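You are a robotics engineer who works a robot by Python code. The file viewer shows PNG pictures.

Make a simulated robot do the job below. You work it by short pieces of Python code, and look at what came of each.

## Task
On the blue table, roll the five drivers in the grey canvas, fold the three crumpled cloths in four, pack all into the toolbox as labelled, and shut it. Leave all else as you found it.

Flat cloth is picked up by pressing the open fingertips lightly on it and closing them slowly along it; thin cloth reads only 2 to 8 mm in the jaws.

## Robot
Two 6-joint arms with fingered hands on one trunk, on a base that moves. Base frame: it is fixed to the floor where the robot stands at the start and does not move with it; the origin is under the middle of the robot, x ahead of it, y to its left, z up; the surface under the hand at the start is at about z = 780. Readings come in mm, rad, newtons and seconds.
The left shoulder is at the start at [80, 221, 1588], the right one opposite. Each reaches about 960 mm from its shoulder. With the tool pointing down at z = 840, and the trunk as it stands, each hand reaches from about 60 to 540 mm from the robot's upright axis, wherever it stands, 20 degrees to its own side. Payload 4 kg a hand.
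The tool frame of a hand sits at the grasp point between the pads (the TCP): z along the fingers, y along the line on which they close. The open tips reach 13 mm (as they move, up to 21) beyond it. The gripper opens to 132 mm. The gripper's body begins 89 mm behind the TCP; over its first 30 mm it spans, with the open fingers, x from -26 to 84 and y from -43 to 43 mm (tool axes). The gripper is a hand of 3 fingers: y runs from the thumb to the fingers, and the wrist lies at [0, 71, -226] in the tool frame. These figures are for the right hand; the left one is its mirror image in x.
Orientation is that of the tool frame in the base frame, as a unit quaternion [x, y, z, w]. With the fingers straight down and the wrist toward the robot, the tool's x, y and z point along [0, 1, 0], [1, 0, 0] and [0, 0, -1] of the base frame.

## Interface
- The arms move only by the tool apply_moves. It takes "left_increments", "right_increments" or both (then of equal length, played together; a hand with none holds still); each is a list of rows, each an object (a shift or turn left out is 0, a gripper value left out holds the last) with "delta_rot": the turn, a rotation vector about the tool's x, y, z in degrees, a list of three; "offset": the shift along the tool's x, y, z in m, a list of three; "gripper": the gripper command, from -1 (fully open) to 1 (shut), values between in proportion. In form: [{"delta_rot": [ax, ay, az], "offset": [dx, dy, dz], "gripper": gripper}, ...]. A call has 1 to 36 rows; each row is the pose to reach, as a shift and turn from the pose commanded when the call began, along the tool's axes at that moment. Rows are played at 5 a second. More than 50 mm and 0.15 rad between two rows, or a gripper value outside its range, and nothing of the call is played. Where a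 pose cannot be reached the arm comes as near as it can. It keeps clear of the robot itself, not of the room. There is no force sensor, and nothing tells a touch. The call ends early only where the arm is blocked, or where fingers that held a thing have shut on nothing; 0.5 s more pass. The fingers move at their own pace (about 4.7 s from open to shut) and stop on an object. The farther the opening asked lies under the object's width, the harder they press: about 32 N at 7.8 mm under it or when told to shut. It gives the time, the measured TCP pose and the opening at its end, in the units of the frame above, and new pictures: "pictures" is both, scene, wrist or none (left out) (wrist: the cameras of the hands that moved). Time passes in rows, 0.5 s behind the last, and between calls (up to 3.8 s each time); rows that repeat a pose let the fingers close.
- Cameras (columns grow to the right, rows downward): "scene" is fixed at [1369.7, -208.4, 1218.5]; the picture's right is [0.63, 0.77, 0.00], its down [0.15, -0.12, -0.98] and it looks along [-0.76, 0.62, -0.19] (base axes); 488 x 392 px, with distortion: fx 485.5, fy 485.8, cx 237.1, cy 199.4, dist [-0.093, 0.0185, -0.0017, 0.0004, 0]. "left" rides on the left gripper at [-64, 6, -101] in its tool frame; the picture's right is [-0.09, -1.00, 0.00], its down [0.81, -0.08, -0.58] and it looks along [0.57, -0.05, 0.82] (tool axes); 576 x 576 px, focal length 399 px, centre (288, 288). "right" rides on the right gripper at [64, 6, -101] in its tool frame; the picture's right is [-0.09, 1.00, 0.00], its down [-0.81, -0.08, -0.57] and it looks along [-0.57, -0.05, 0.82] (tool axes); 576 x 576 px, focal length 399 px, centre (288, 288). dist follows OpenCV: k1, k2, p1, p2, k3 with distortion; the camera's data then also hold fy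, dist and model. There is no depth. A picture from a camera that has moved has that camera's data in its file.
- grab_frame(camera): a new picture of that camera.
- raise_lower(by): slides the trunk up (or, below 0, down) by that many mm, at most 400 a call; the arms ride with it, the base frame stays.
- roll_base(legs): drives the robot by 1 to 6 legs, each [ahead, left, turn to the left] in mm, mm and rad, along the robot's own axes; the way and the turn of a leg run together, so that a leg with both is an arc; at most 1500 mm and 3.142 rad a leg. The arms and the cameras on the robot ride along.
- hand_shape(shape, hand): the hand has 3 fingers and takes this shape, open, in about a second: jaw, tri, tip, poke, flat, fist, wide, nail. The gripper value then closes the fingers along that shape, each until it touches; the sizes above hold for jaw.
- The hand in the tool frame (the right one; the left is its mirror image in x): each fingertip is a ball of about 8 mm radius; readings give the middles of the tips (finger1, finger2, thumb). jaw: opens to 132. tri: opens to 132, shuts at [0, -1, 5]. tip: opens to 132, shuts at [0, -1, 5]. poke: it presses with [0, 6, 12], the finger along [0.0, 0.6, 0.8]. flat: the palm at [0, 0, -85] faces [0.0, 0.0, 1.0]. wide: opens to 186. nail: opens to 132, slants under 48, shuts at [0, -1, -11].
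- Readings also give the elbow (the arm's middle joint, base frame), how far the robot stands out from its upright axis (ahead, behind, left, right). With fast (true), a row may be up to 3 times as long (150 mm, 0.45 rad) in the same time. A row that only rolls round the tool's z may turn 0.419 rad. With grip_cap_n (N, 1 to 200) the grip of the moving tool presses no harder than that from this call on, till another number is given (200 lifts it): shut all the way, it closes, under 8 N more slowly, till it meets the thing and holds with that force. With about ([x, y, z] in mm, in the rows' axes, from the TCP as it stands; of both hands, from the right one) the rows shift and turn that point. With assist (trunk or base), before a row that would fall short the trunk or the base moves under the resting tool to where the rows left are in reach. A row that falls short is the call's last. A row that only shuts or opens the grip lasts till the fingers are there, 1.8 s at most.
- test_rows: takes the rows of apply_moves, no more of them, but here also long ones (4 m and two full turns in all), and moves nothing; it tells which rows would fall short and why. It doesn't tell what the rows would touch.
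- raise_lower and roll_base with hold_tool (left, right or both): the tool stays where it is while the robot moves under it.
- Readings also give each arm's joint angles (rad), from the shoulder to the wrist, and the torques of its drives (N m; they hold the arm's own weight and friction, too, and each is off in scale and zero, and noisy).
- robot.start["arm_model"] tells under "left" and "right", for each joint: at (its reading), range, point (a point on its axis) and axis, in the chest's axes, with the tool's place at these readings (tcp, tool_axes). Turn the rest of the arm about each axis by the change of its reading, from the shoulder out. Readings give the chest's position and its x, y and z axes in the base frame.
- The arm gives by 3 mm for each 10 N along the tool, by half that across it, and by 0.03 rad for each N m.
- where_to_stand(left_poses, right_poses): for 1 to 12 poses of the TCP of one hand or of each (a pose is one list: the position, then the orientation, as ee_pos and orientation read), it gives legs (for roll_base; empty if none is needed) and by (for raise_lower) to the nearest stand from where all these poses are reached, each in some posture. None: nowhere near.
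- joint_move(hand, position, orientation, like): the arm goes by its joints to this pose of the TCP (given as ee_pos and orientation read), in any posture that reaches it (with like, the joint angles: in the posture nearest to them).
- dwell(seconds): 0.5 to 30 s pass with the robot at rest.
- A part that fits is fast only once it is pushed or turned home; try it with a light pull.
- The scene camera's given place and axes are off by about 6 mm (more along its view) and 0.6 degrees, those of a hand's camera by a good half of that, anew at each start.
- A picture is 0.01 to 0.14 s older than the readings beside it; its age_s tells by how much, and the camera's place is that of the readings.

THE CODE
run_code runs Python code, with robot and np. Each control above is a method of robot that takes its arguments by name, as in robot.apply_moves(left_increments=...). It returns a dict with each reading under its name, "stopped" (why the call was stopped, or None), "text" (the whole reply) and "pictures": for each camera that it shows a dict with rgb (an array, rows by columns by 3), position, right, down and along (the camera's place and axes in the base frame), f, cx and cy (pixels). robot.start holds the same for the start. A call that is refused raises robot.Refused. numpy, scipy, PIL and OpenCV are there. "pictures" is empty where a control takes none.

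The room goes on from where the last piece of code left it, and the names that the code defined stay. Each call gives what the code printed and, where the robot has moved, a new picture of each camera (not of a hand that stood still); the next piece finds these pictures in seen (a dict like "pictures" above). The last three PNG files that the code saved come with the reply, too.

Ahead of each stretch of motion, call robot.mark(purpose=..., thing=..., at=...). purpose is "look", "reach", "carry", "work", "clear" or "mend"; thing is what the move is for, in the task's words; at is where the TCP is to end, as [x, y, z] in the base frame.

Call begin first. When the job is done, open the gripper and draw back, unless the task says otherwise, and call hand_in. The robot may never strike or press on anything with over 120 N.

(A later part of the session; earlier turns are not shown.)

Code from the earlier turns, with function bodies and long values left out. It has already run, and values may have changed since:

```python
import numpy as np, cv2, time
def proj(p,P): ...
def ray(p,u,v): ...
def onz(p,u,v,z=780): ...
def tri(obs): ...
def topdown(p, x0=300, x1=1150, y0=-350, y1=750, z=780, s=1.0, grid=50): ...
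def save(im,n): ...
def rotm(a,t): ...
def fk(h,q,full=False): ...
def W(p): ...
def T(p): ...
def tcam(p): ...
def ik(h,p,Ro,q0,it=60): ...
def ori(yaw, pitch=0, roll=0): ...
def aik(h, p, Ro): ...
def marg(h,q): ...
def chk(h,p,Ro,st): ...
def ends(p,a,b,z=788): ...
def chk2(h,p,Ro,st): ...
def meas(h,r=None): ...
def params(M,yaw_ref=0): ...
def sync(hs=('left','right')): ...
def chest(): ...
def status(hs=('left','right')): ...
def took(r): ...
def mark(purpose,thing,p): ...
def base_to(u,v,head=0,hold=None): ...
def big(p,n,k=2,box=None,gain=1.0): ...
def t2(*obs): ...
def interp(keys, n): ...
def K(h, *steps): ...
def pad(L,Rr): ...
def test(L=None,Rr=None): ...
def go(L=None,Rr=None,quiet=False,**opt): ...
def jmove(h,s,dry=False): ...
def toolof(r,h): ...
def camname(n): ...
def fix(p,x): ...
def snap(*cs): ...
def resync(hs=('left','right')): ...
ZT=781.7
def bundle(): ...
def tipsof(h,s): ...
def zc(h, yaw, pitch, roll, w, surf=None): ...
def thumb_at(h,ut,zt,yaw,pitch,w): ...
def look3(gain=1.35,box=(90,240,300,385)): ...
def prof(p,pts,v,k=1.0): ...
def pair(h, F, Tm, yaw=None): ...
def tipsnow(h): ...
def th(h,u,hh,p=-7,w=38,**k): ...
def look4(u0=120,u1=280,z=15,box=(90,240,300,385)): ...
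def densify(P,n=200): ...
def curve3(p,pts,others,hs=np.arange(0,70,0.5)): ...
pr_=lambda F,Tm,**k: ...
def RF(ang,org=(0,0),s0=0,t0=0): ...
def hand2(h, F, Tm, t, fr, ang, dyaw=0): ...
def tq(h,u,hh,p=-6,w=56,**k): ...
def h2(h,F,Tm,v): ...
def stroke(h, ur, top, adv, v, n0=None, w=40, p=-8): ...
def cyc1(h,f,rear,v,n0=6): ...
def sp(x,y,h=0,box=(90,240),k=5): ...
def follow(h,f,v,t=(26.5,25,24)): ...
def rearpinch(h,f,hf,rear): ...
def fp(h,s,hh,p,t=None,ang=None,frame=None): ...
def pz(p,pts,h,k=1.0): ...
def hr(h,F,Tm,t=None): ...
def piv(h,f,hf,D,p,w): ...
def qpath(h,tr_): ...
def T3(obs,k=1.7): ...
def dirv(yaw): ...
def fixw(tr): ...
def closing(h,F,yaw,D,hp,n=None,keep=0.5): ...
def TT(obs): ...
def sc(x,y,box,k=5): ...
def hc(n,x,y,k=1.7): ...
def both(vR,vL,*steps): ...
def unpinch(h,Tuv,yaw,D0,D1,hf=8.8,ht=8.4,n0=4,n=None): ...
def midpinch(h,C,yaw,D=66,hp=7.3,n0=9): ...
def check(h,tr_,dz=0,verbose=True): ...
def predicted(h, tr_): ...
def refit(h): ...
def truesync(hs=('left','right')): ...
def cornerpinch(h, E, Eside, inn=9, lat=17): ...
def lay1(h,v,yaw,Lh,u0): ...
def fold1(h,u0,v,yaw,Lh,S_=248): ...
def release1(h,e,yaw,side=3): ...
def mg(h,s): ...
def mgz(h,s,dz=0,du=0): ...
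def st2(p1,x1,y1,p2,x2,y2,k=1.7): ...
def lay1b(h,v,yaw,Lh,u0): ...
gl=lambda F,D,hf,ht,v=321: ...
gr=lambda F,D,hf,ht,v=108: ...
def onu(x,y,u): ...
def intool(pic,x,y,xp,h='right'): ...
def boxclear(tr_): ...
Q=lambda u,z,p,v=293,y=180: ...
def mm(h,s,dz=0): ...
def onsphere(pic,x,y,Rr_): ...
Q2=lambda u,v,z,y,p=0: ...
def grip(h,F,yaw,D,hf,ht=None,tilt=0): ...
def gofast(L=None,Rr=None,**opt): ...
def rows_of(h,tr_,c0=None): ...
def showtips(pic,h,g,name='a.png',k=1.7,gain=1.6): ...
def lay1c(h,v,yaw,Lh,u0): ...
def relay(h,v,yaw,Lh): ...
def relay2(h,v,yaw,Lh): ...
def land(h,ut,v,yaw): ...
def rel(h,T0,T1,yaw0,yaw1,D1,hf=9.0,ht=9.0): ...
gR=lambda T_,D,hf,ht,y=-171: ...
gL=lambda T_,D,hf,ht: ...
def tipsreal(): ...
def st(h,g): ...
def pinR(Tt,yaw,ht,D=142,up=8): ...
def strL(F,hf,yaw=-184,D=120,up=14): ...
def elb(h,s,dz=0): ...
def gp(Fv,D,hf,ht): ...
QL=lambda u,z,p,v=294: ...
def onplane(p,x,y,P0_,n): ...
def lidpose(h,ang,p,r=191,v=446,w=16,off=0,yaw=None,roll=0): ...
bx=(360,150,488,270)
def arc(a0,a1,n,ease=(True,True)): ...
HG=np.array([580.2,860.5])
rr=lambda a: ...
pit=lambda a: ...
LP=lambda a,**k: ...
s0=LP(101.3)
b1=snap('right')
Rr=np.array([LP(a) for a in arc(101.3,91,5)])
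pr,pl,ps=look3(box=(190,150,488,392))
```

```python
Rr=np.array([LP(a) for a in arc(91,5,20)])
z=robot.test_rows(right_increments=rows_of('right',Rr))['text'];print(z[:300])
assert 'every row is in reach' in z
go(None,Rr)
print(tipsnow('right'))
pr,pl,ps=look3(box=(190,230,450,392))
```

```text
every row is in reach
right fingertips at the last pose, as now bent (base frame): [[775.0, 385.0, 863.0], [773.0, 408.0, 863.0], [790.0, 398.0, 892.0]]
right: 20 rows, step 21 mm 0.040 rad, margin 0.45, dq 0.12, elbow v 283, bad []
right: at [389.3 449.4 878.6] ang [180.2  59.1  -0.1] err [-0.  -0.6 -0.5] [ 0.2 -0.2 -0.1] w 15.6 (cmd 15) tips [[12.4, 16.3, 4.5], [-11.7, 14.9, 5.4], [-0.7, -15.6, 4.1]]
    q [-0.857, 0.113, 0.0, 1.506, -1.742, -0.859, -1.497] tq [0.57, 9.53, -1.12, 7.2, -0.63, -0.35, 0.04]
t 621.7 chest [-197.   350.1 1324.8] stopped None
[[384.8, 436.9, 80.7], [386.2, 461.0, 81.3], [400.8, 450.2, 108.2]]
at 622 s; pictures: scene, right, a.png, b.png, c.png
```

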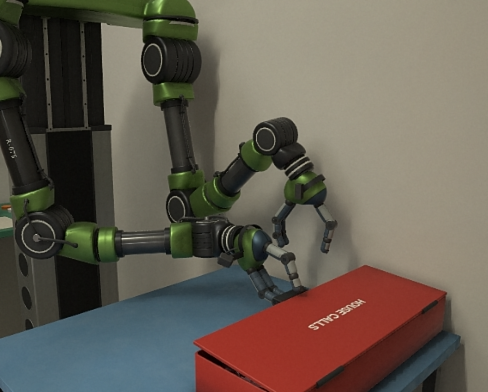

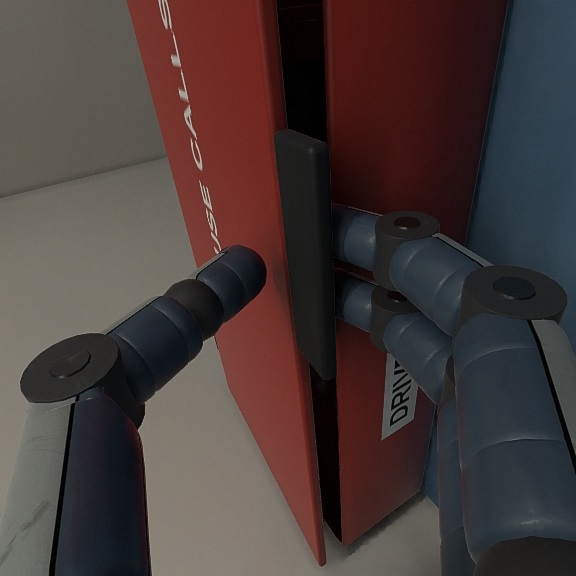

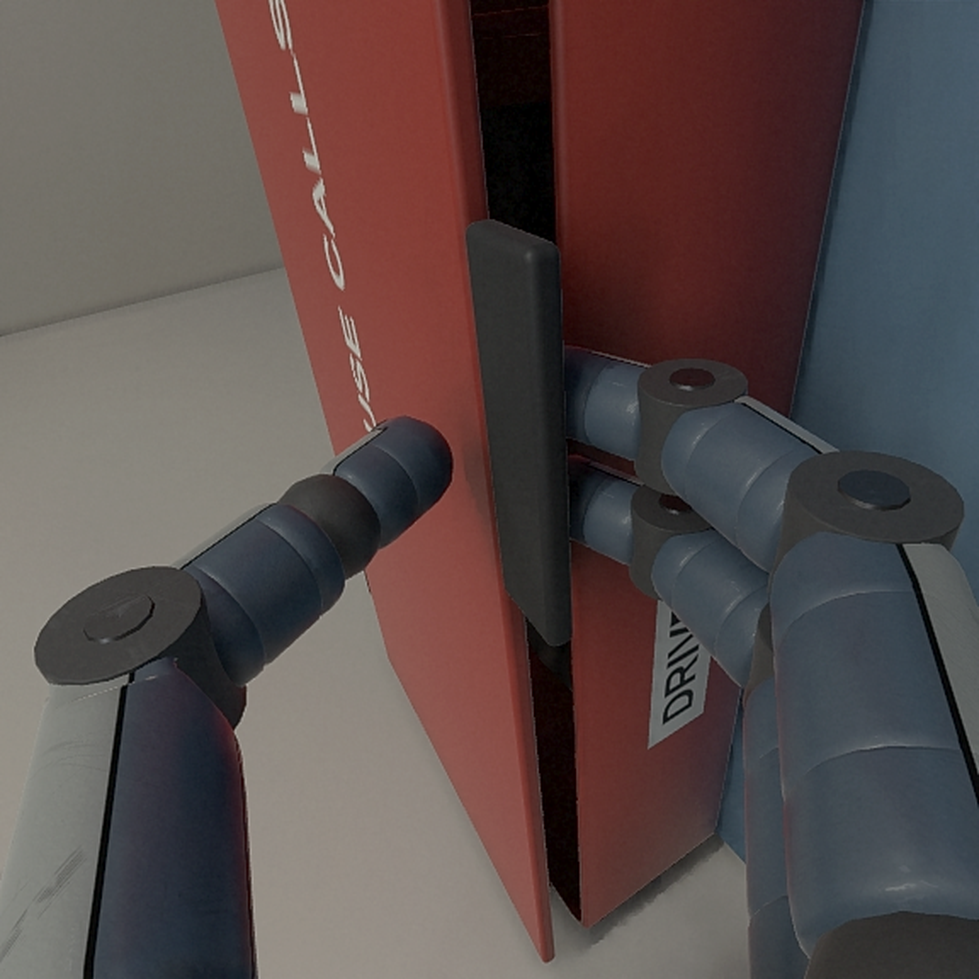

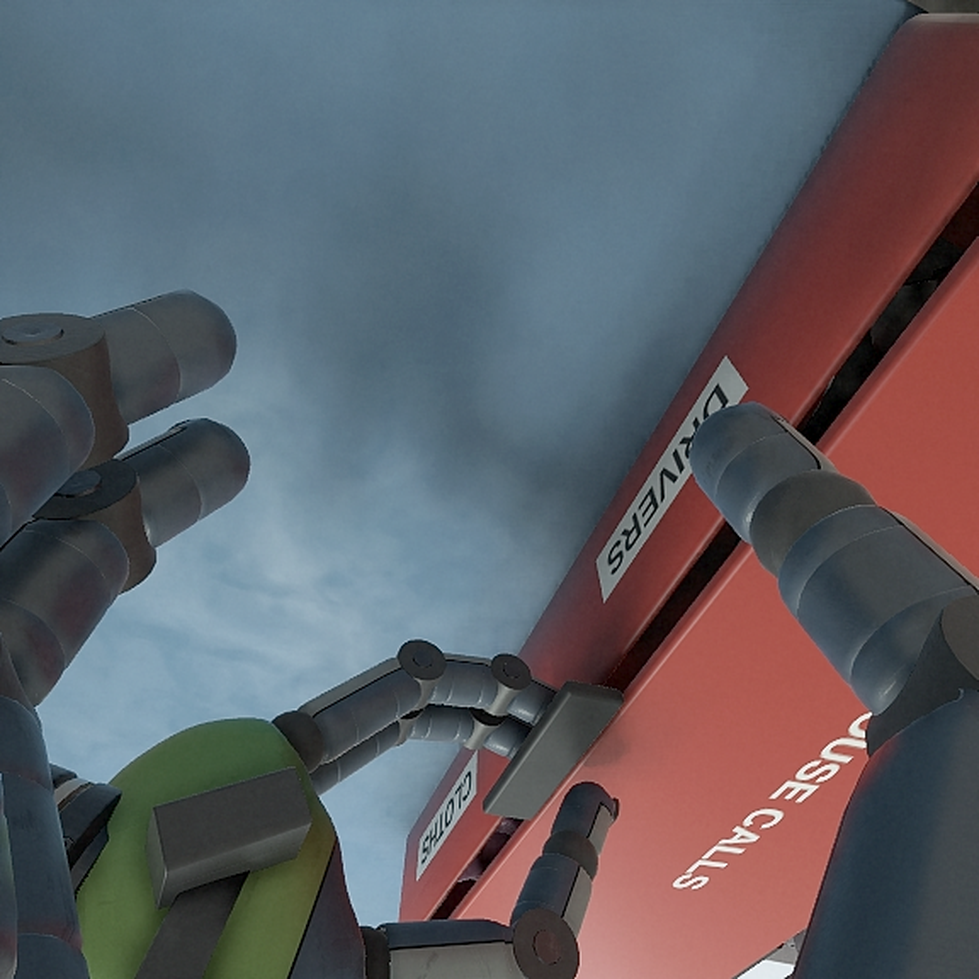

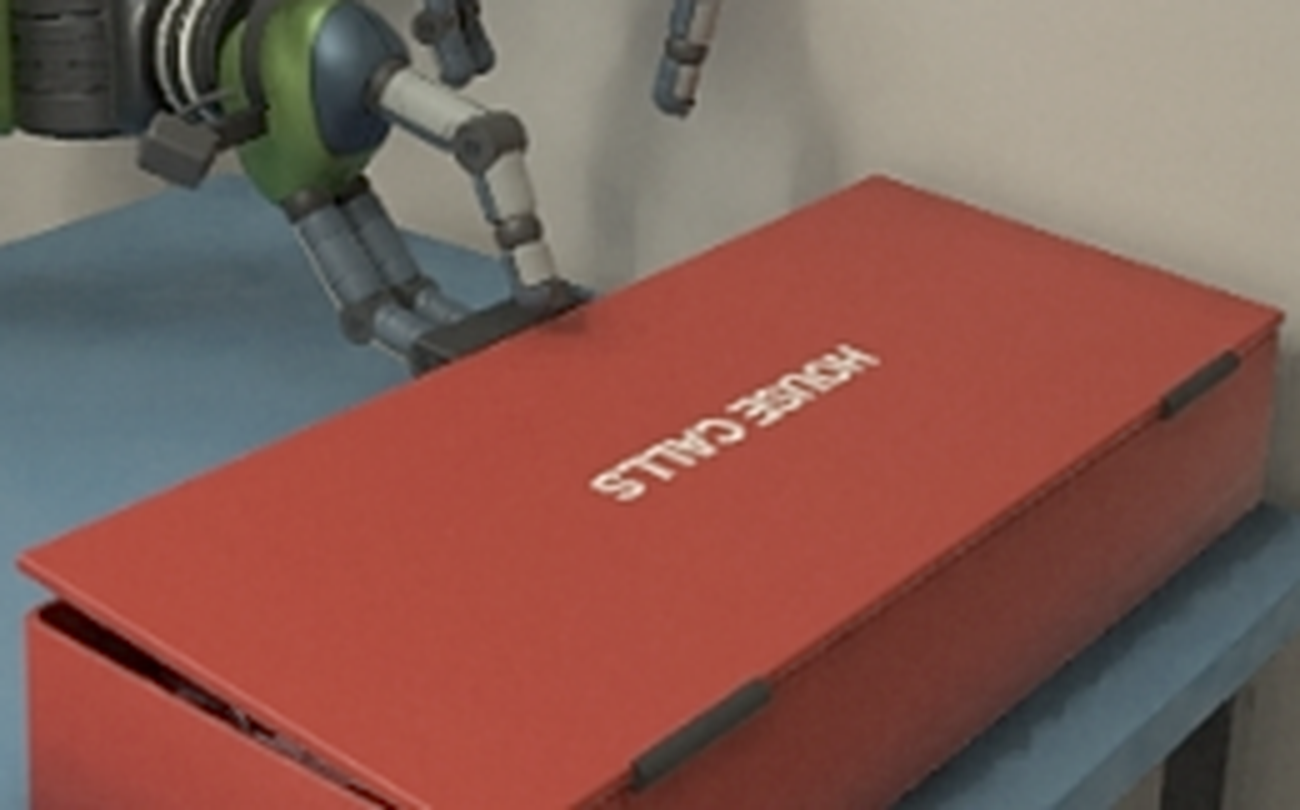

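```python
Rr=K('right',(5,dict(dz=-15,du=-0.7,pitch=60.5)),(3,dict(dz=-6)))
go(None,Rr)
print(tipsnow('right'))
pr,pl,ps=look3(box=(190,230,450,392))
```

```text
right: 8 rows, step 4 mm 0.006 rad, margin 1.01, dq 0.02, elbow v 193, bad []
right: at [387.7 449.5 860.6] ang [180.1  60.9   0.1] err [-0.9 -0.5  2.5] [0.1 0.4 0.1] w 15.5 (cmd 15) tips [[12.4, 16.3, 4.5], [-11.5, 15.3, 6.4], [-0.1, -18.2, 5.5]]
    q [-0.862, 0.115, 0.0, 1.428, -1.845, -0.885, -1.372] tq [2.51, 7.63, -0.23, 4.48, 0.03, -0.17, 0.08]
t 623.8 chest [-197.7  349.9 1324.9] stopped None
[[383.7, 437.1, 62.5], [385.8, 461.0, 62.4], [401.3, 449.6, 92.1]]
at 624 s; pictures: scene, right, a.png, b.png, c.png
```

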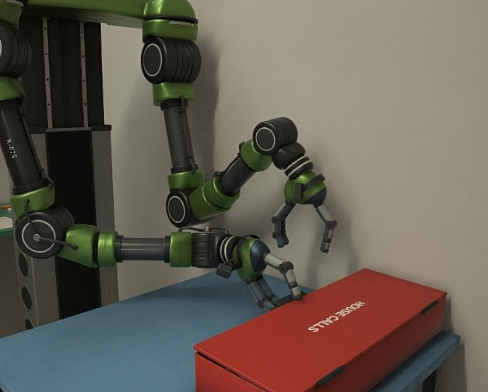

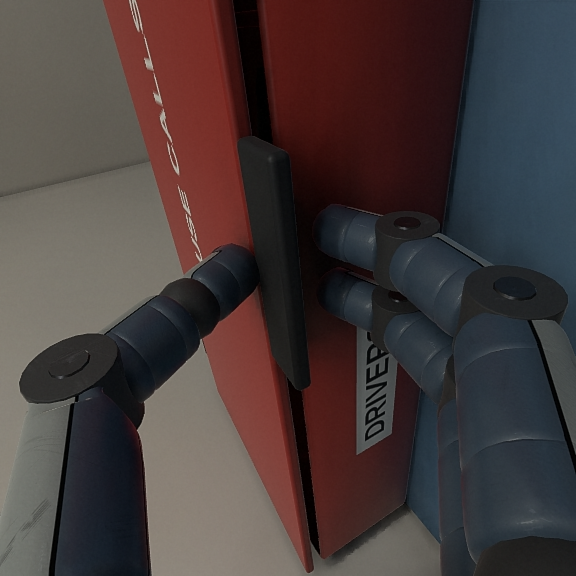

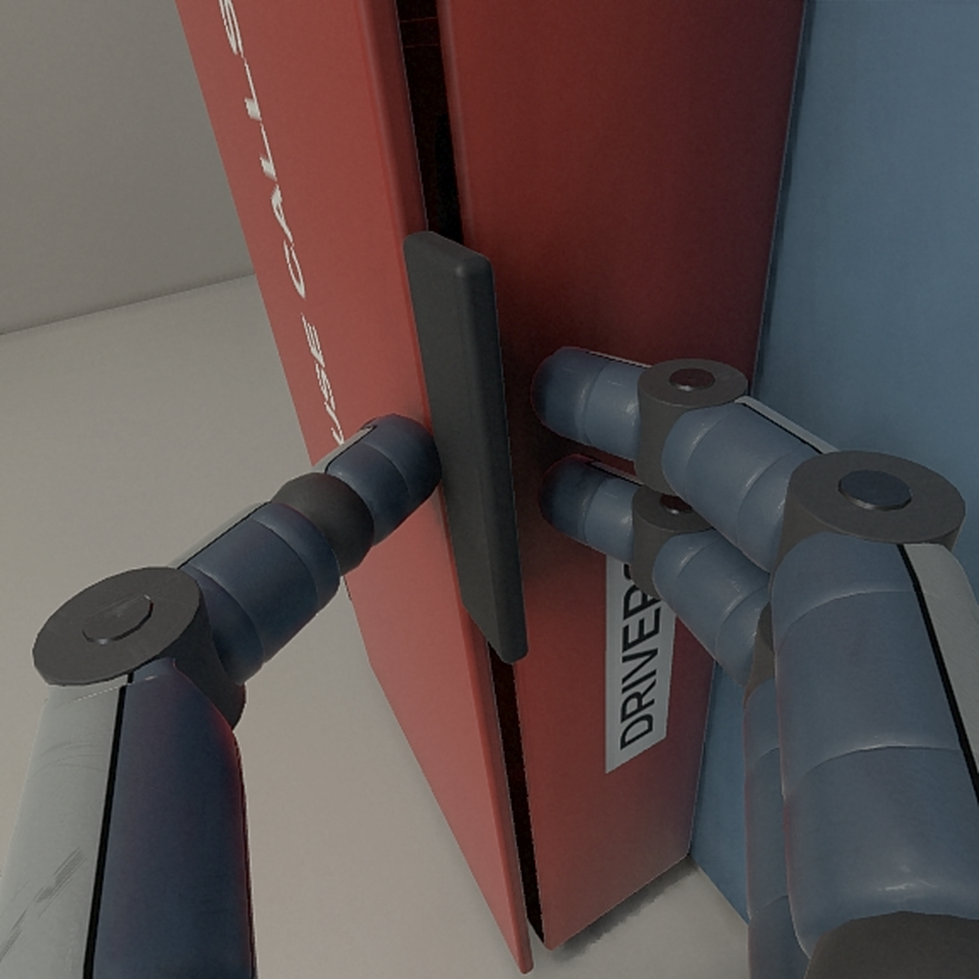

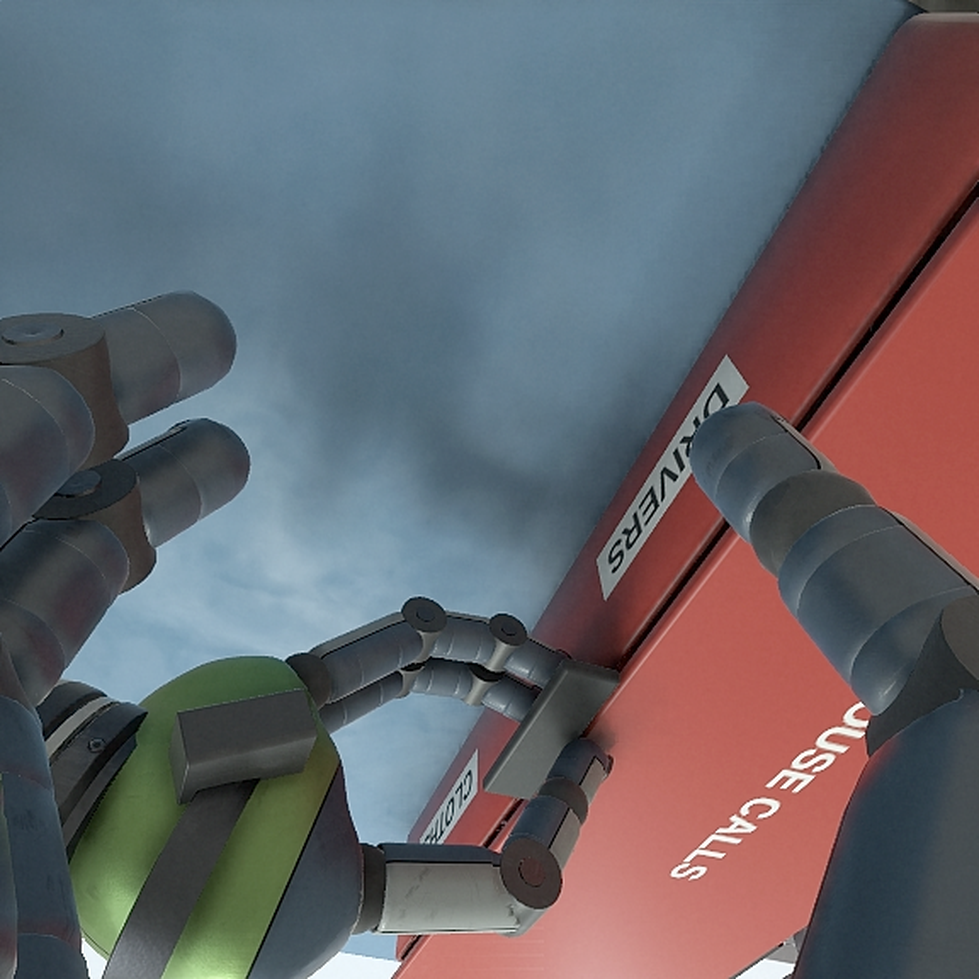

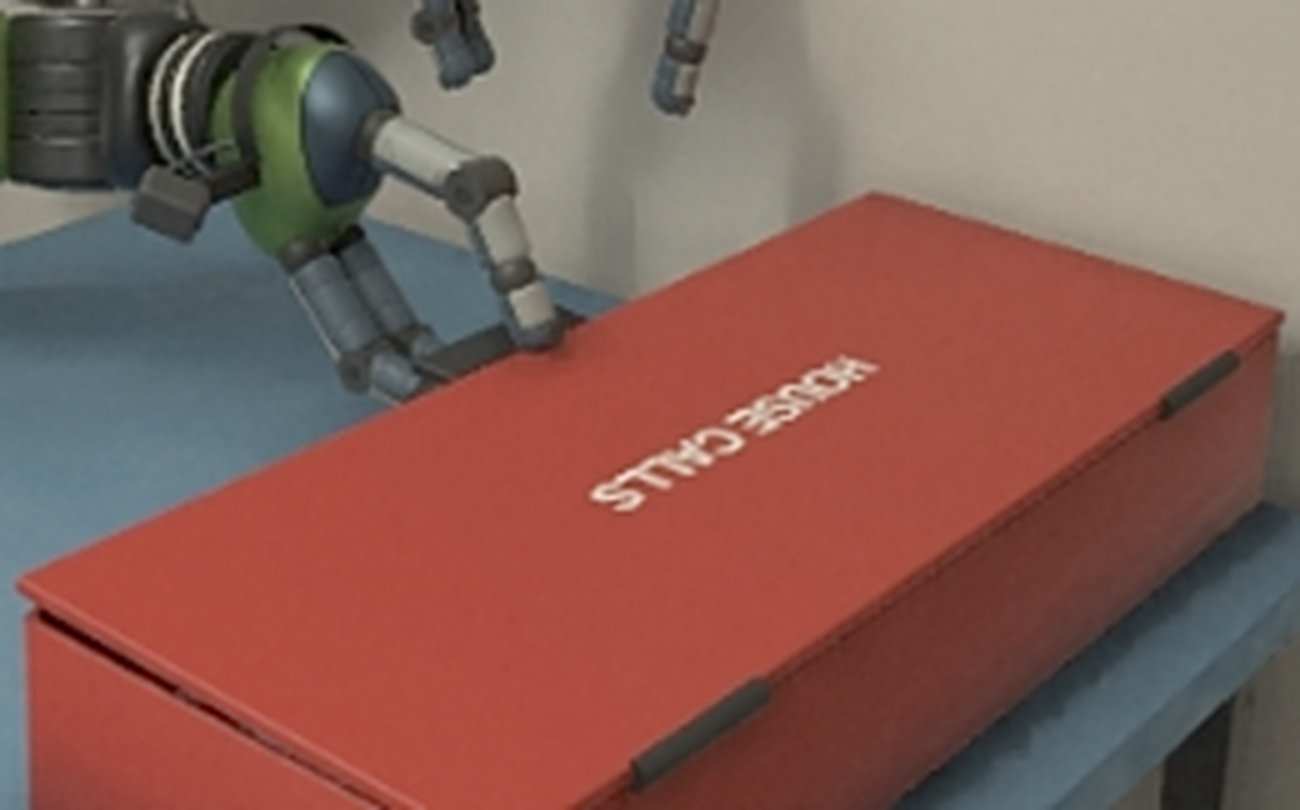

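```python
Rr=K('right',(5,dict(dz=-6.5)))
go(None,Rr,grip_cap_n=60)
print(tipsnow('right'))
pr,pl,ps=look3(box=(190,230,450,392))
```

```text
right: 5 rows, step 2 mm 0.000 rad, margin 1.01, dq 0.01, elbow v 194, bad []
right: at [387.9 449.1 855.1] ang [180.1  61.    0.2] err [-0.7 -0.9  3.5] [0.1 0.5 0.2] w 15.5 (cmd 15) tips [[12.4, 16.3, 4.5], [-11.5, 15.3, 6.4], [-0.4, -16.5, 4.5]]
    q [-0.86, 0.117, 0.0, 1.407, -1.861, -0.888, -1.347] tq [0.05, 7.03, -0.05, 3.87, 0.12, -0.06, -0.03]
t 625.0 chest [-197.9  349.9 1324.9] stopped None
[[384.0, 436.8, 56.9], [386.1, 460.7, 56.9], [399.9, 449.5, 85.7]]
at 625 s; pictures: scene, right, a.png, b.png, c.png
```

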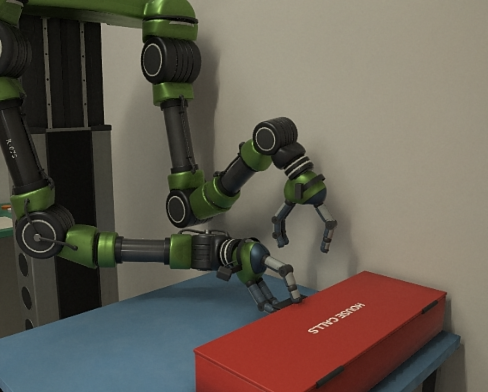

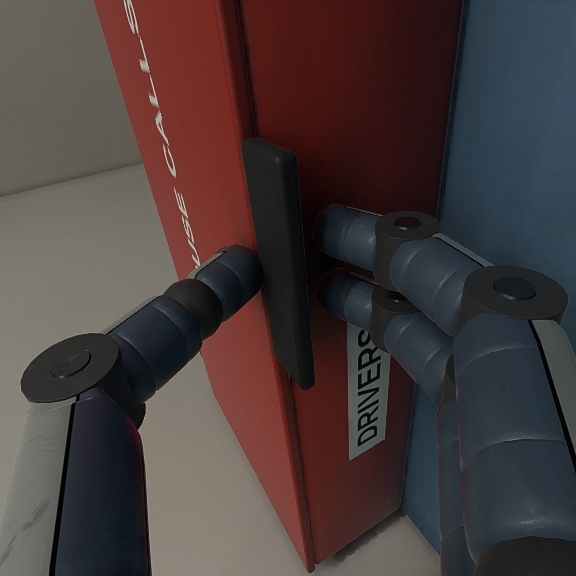

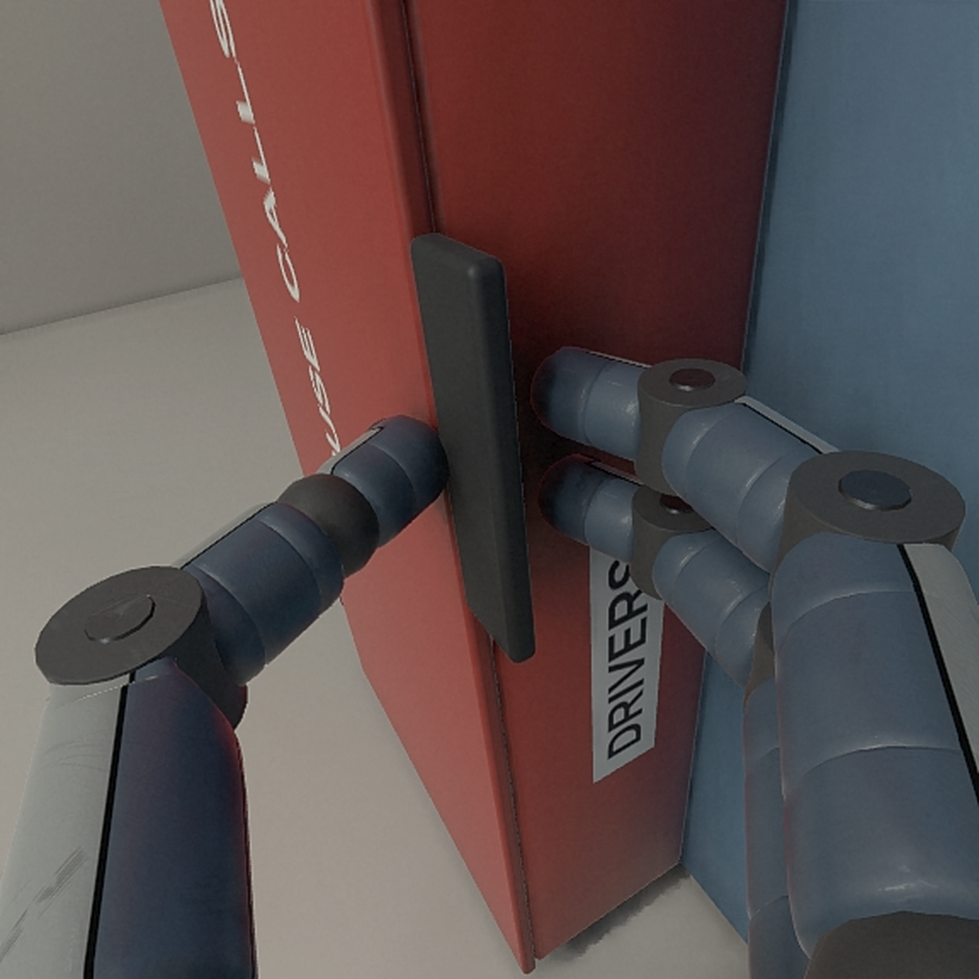

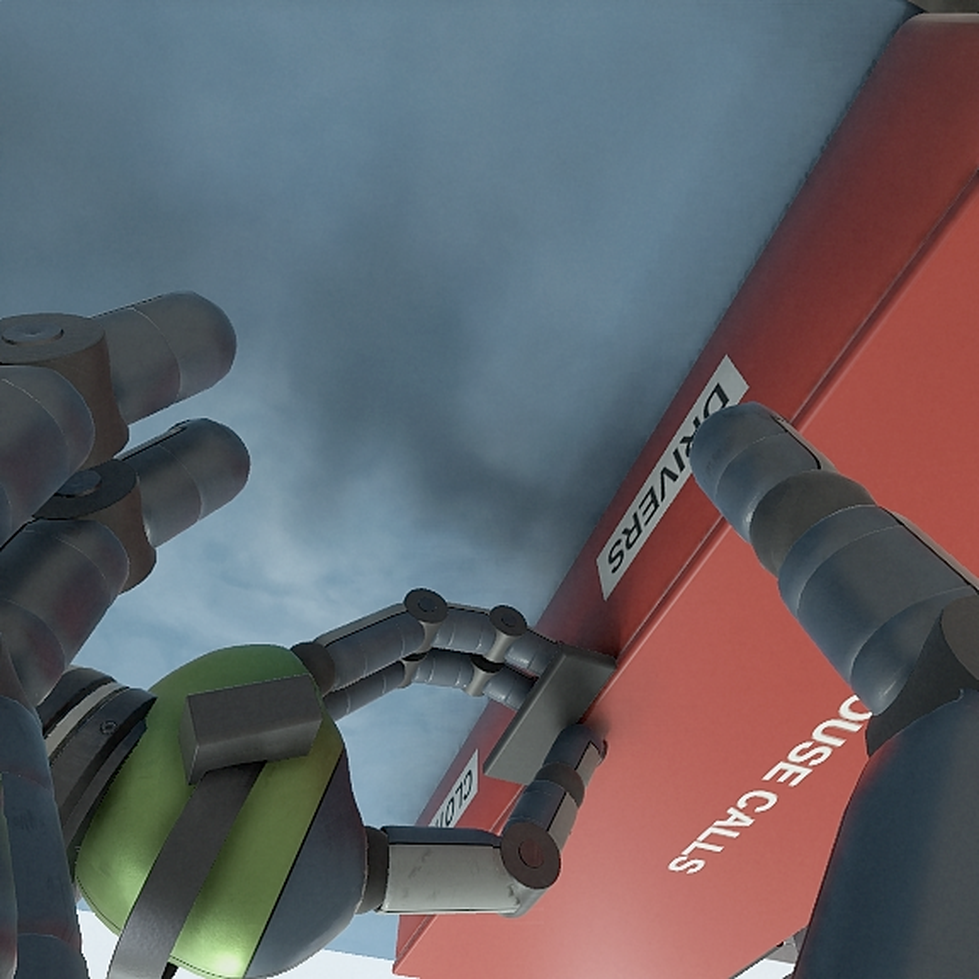

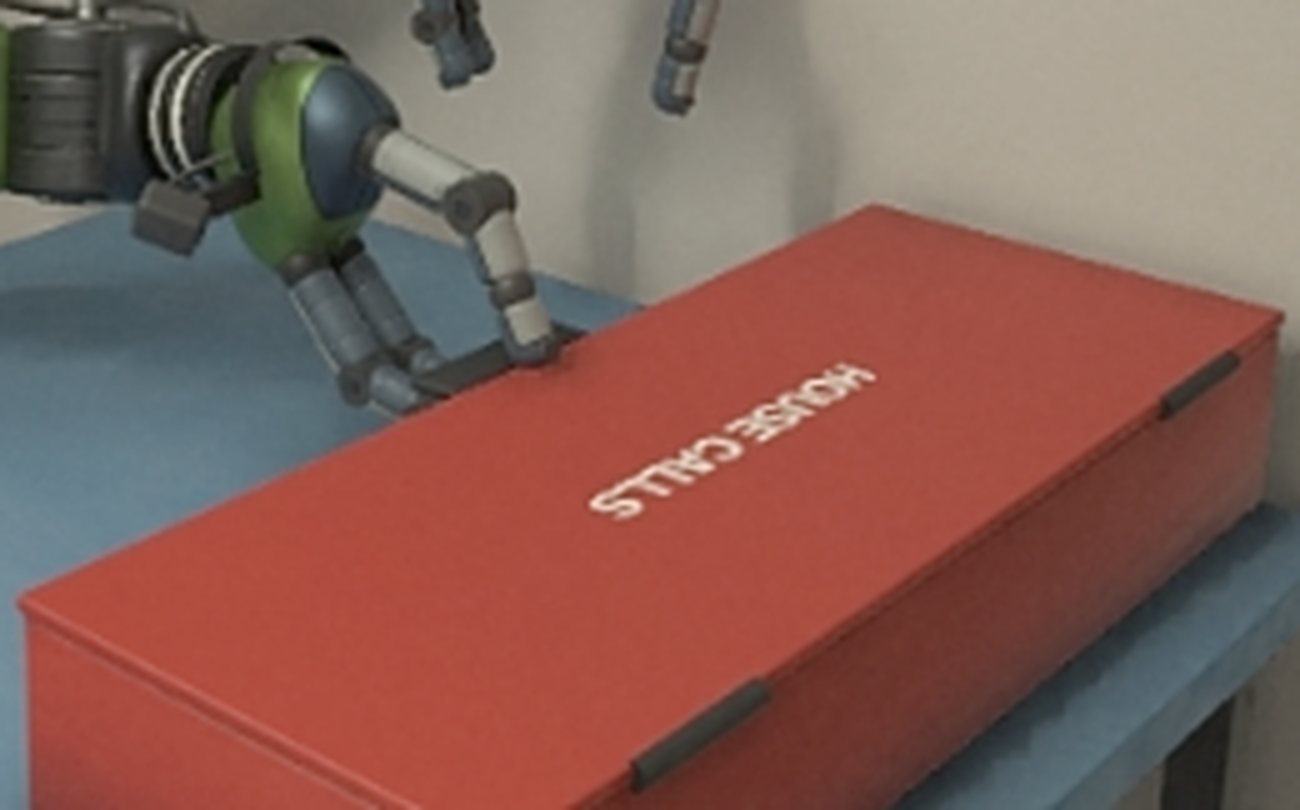

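```python
mark('work','toolbox lid: check it with a light pull',[388.6,450,865.5])
Rr=K('right',(3,dict(z=861.5)),(3,dict(z=865.5)))
go(None,Rr)
print(tipsnow('right'))
pr,pl,ps=look3(box=(190,230,450,392))
```

```text
right: 6 rows, step 4 mm 0.000 rad, margin 1.01, dq 0.02, elbow v 194, bad []
right: at [388.5 449.  865.2] ang [180.3  60.6   0.1] err [-0.1 -1.  -0.3] [0.3 0.1 0.1] w 15.0 (cmd 15) tips [[11.5, 16.9, 5.7], [-11.5, 15.3, 6.4], [0.6, -16.4, 3.7]]
    q [-0.86, 0.112, 0.0, 1.449, -1.826, -0.876, -1.398] tq [0.25, 8.35, -0.91, 7.47, -0.63, -0.39, -0.01]
t 626.6 chest [-196.9  350.1 1324.8] stopped None
[[385.2, 437.4, 66.0], [386.6, 460.4, 67.0], [399.8, 448.4, 96.0]]
at 627 s; pictures: scene, right, a.png, b.png, c.png
```

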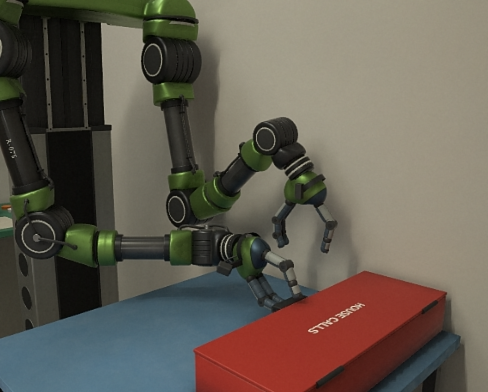

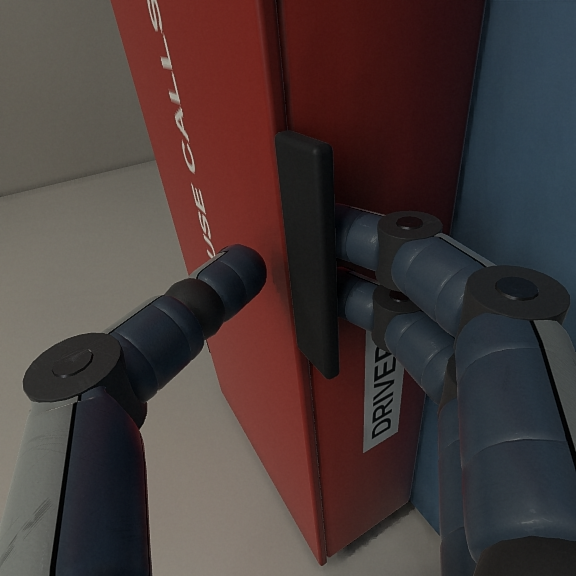

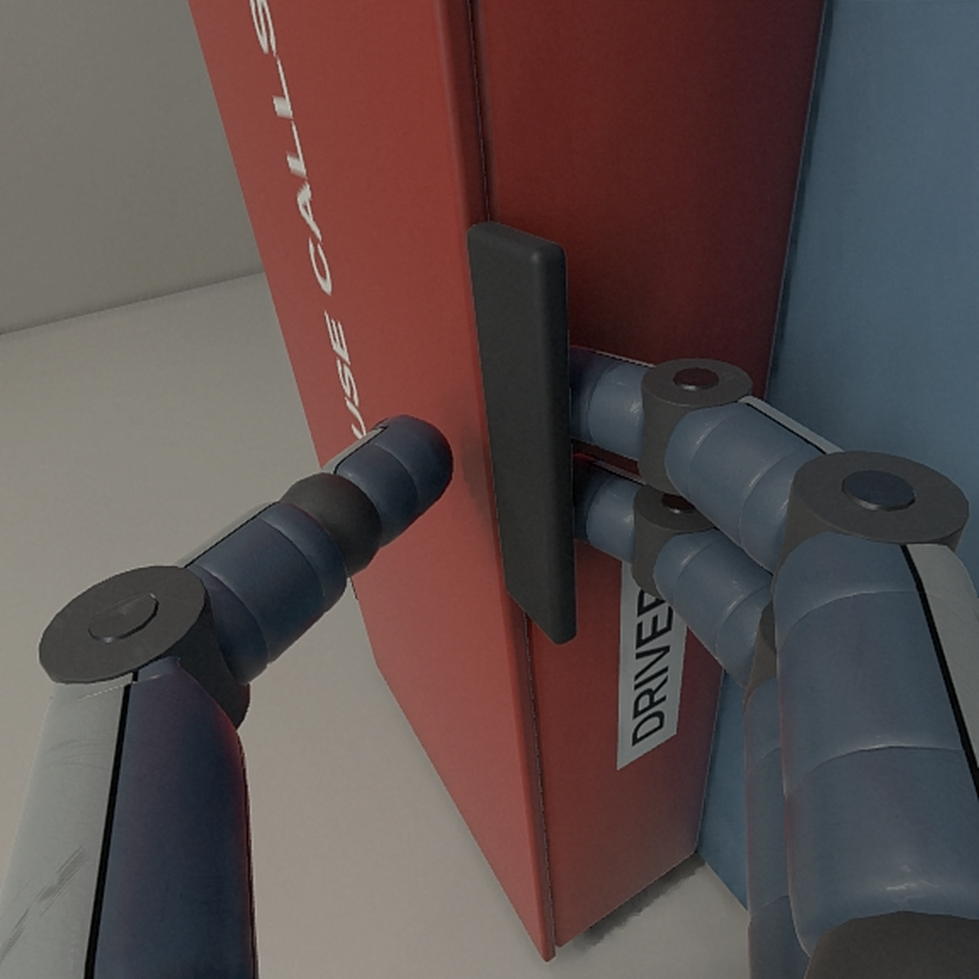

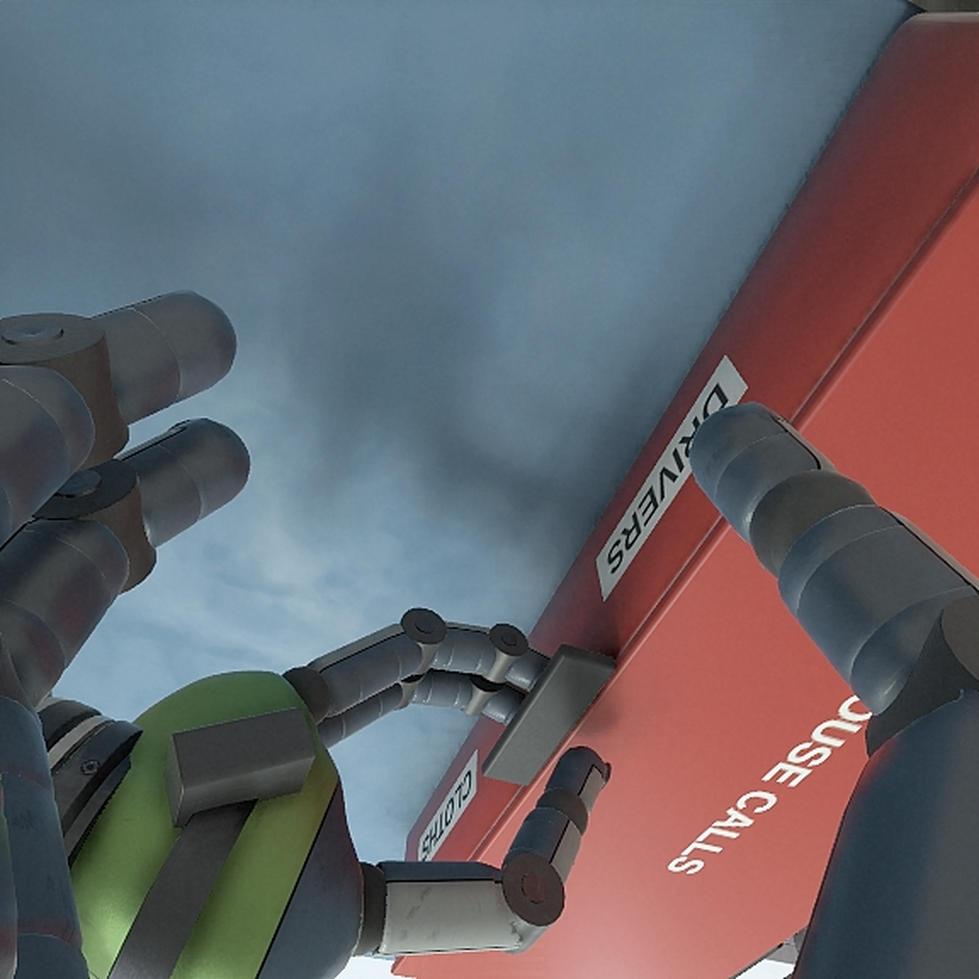

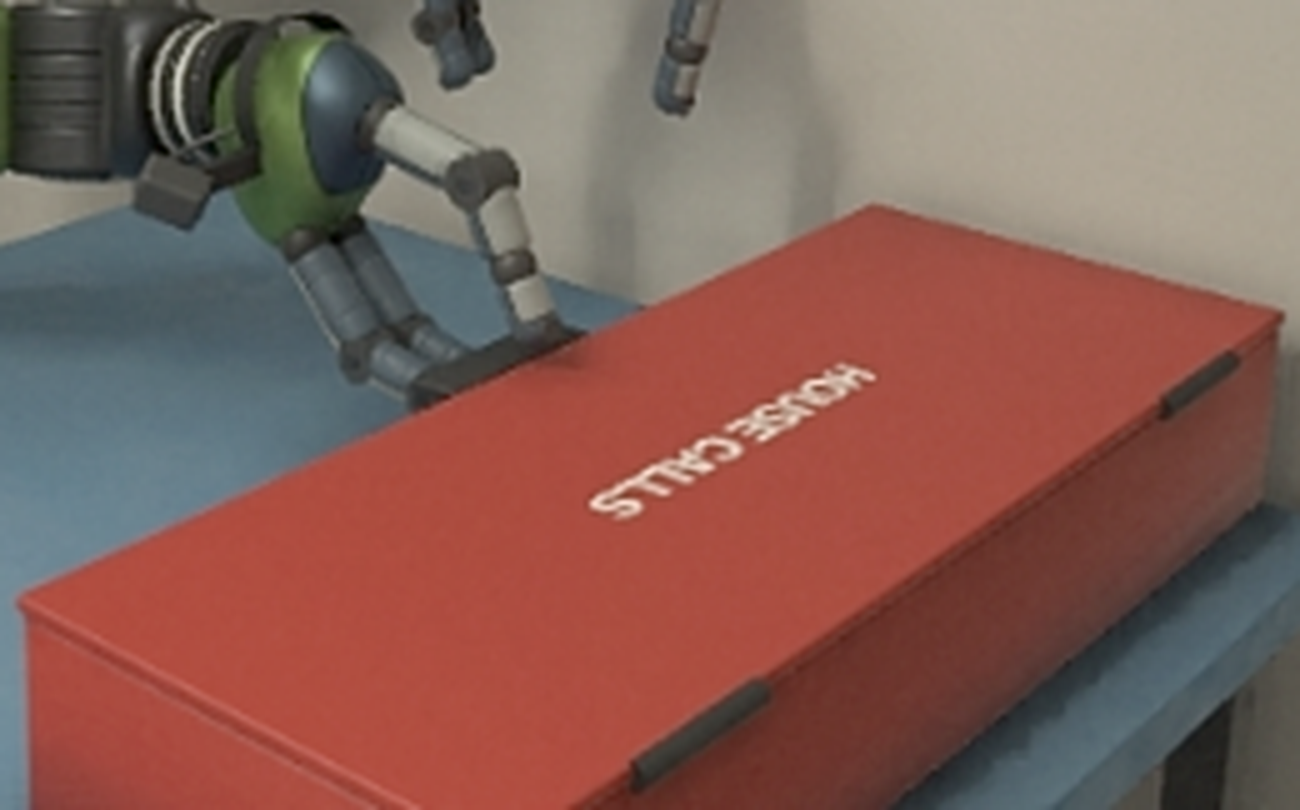

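```python
mark('clear','toolbox lid',[280,370,945])
Rr=K('right',(2,dict(du=-9,dz=-3.5,w=24)),(3,dict(du=-36,dz=3,w=42)),(10,dict(p=[280,370,945],pitch=40,w=100)))
z=robot.test_rows(right_increments=rows_of('right',Rr))['text'];print(z[:200])
assert 'every row is in reach' in z
print(np.round(Rr[:,[0,2,6]],1).tolist())
go(None,Rr)
pr,pl,ps=look3(box=(190,230,450,392))
```

```text
every row is in reach
right fingertips at the last pose, as now bent (base frame): [[668.0, 292.0, 930.0], [667.0, 316.0, 930.0], [692.0, 307.0, 952.0]]
[[385.1, 863.5, 19.5], [379.6, 862.0, 24.0], [369.4, 862.4, 30.0], [355.4, 863.5, 36.0], [343.6, 865.0, 42.0], [334.9, 868.3, 47.8], [326.3, 874.5, 53.6], [318.1, 883.1, 59.4], [310.4, 893.1, 65.2], [303.2, 904.0, 71.0], [296.7, 914.9, 76.8], [291.0, 925.2, 82.6], [286.2, 934.1, 88.4], [282.5, 941.0, 94.2], [280.0, 945.0, 100.0]]
right: 15 rows, step 17 mm 0.051 rad, margin 0.40, dq 0.11, elbow v 191, bad []
right: at [279.4 369.3 945.2] ang [180.2  40.1   0.4] err [-0.6 -0.7  0.2] [0.2 0.1 0.4] w 101.7 (cmd 100) tips [[11.9, 57.5, 6.5], [-12.7, 58.0, 6.1], [0.5, -57.5, 5.1]]
    q [-0.88, -0.129, 0.0, 2.18, -1.042, -1.072, -2.248] tq [-0.56, 4.54, -0.35, 6.04, -0.51, 0.43, -0.13]
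t 630.5 chest [-197.3  349.7 1324.8] stopped None
at 631 s; pictures: scene, right, a.png, b.png, c.png
```

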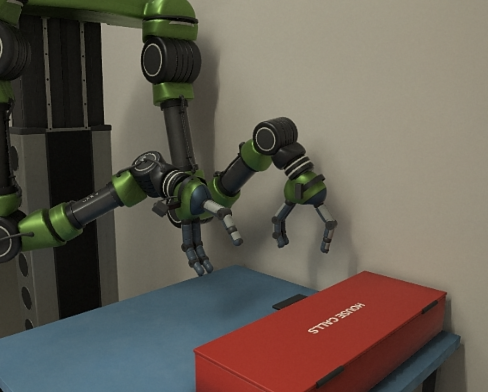

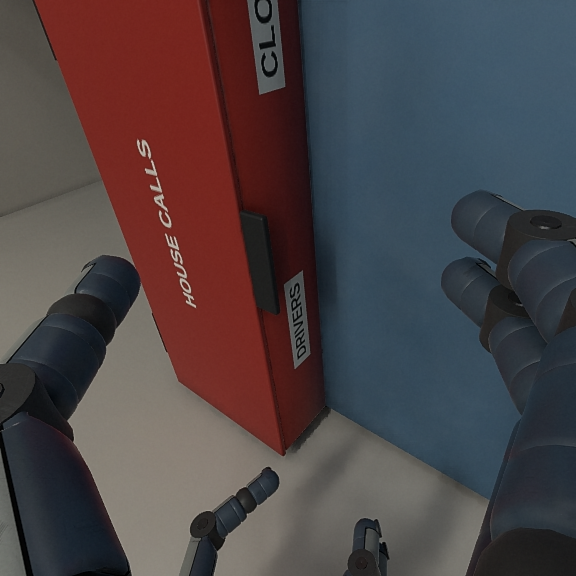

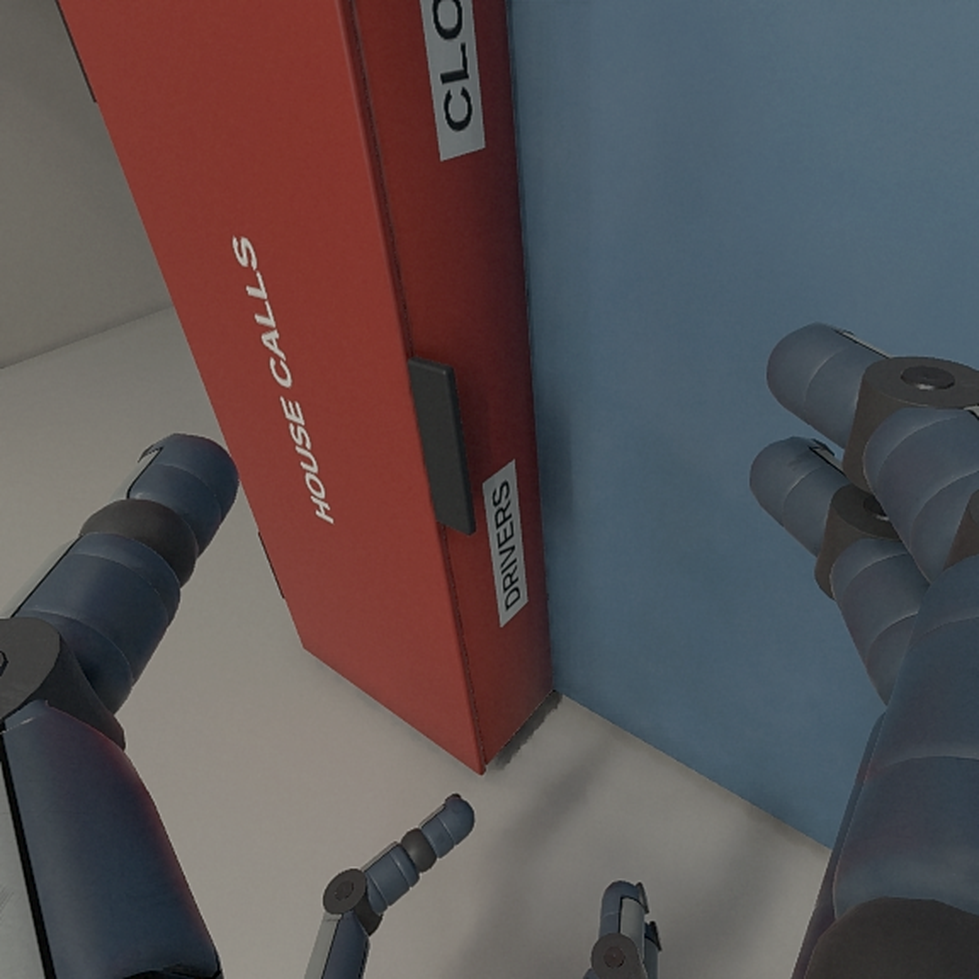

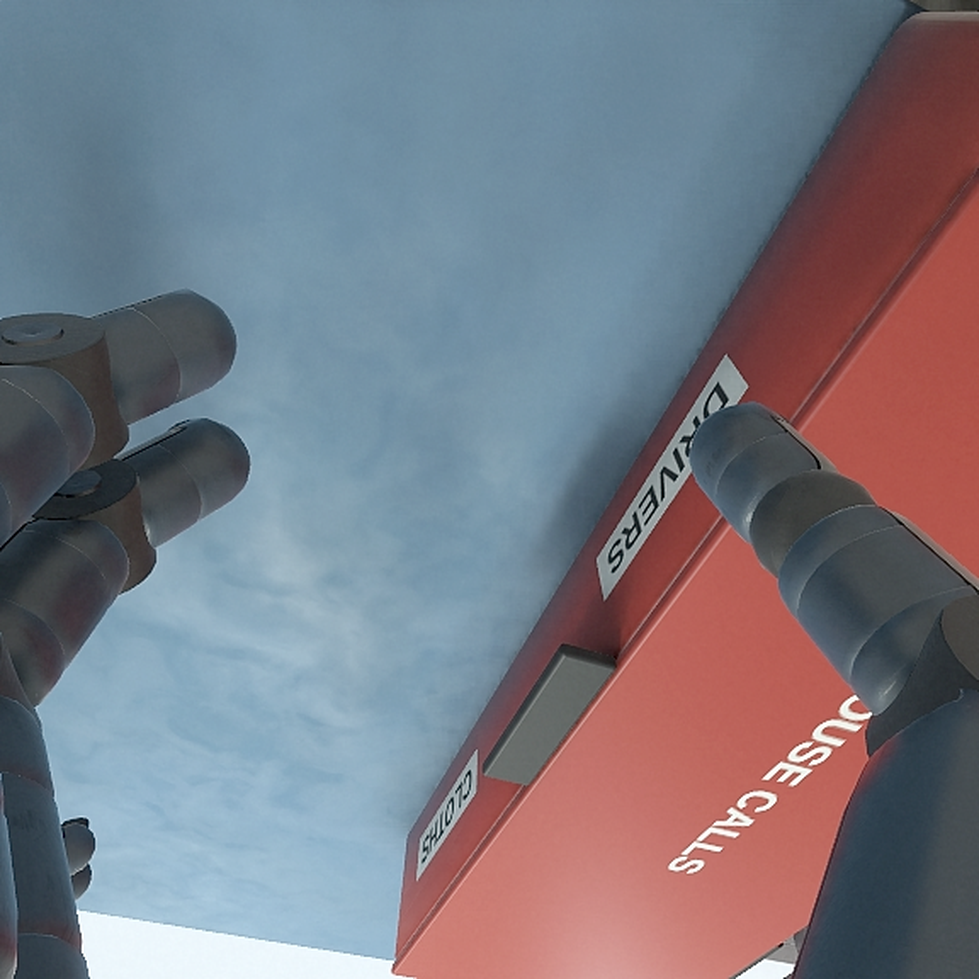

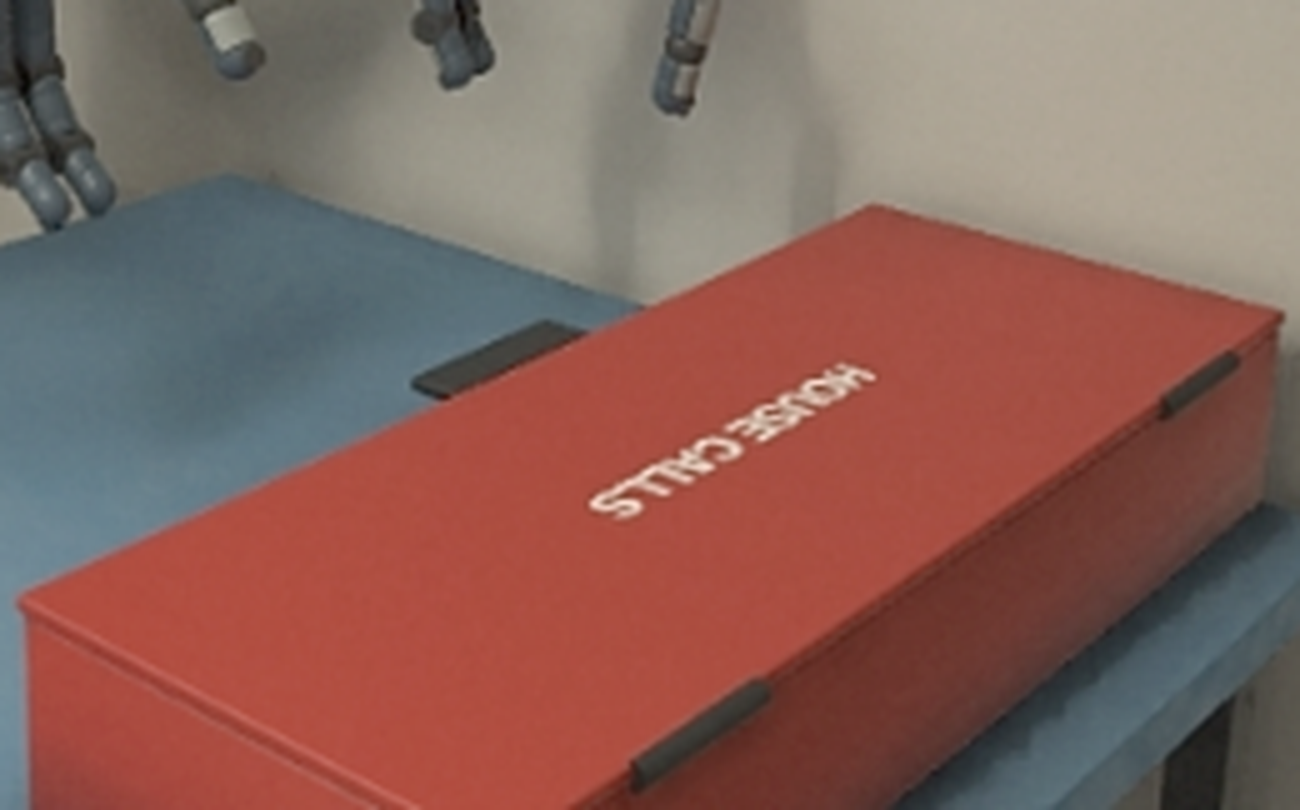

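Request:
hand_in()

```text
Handed in.
```

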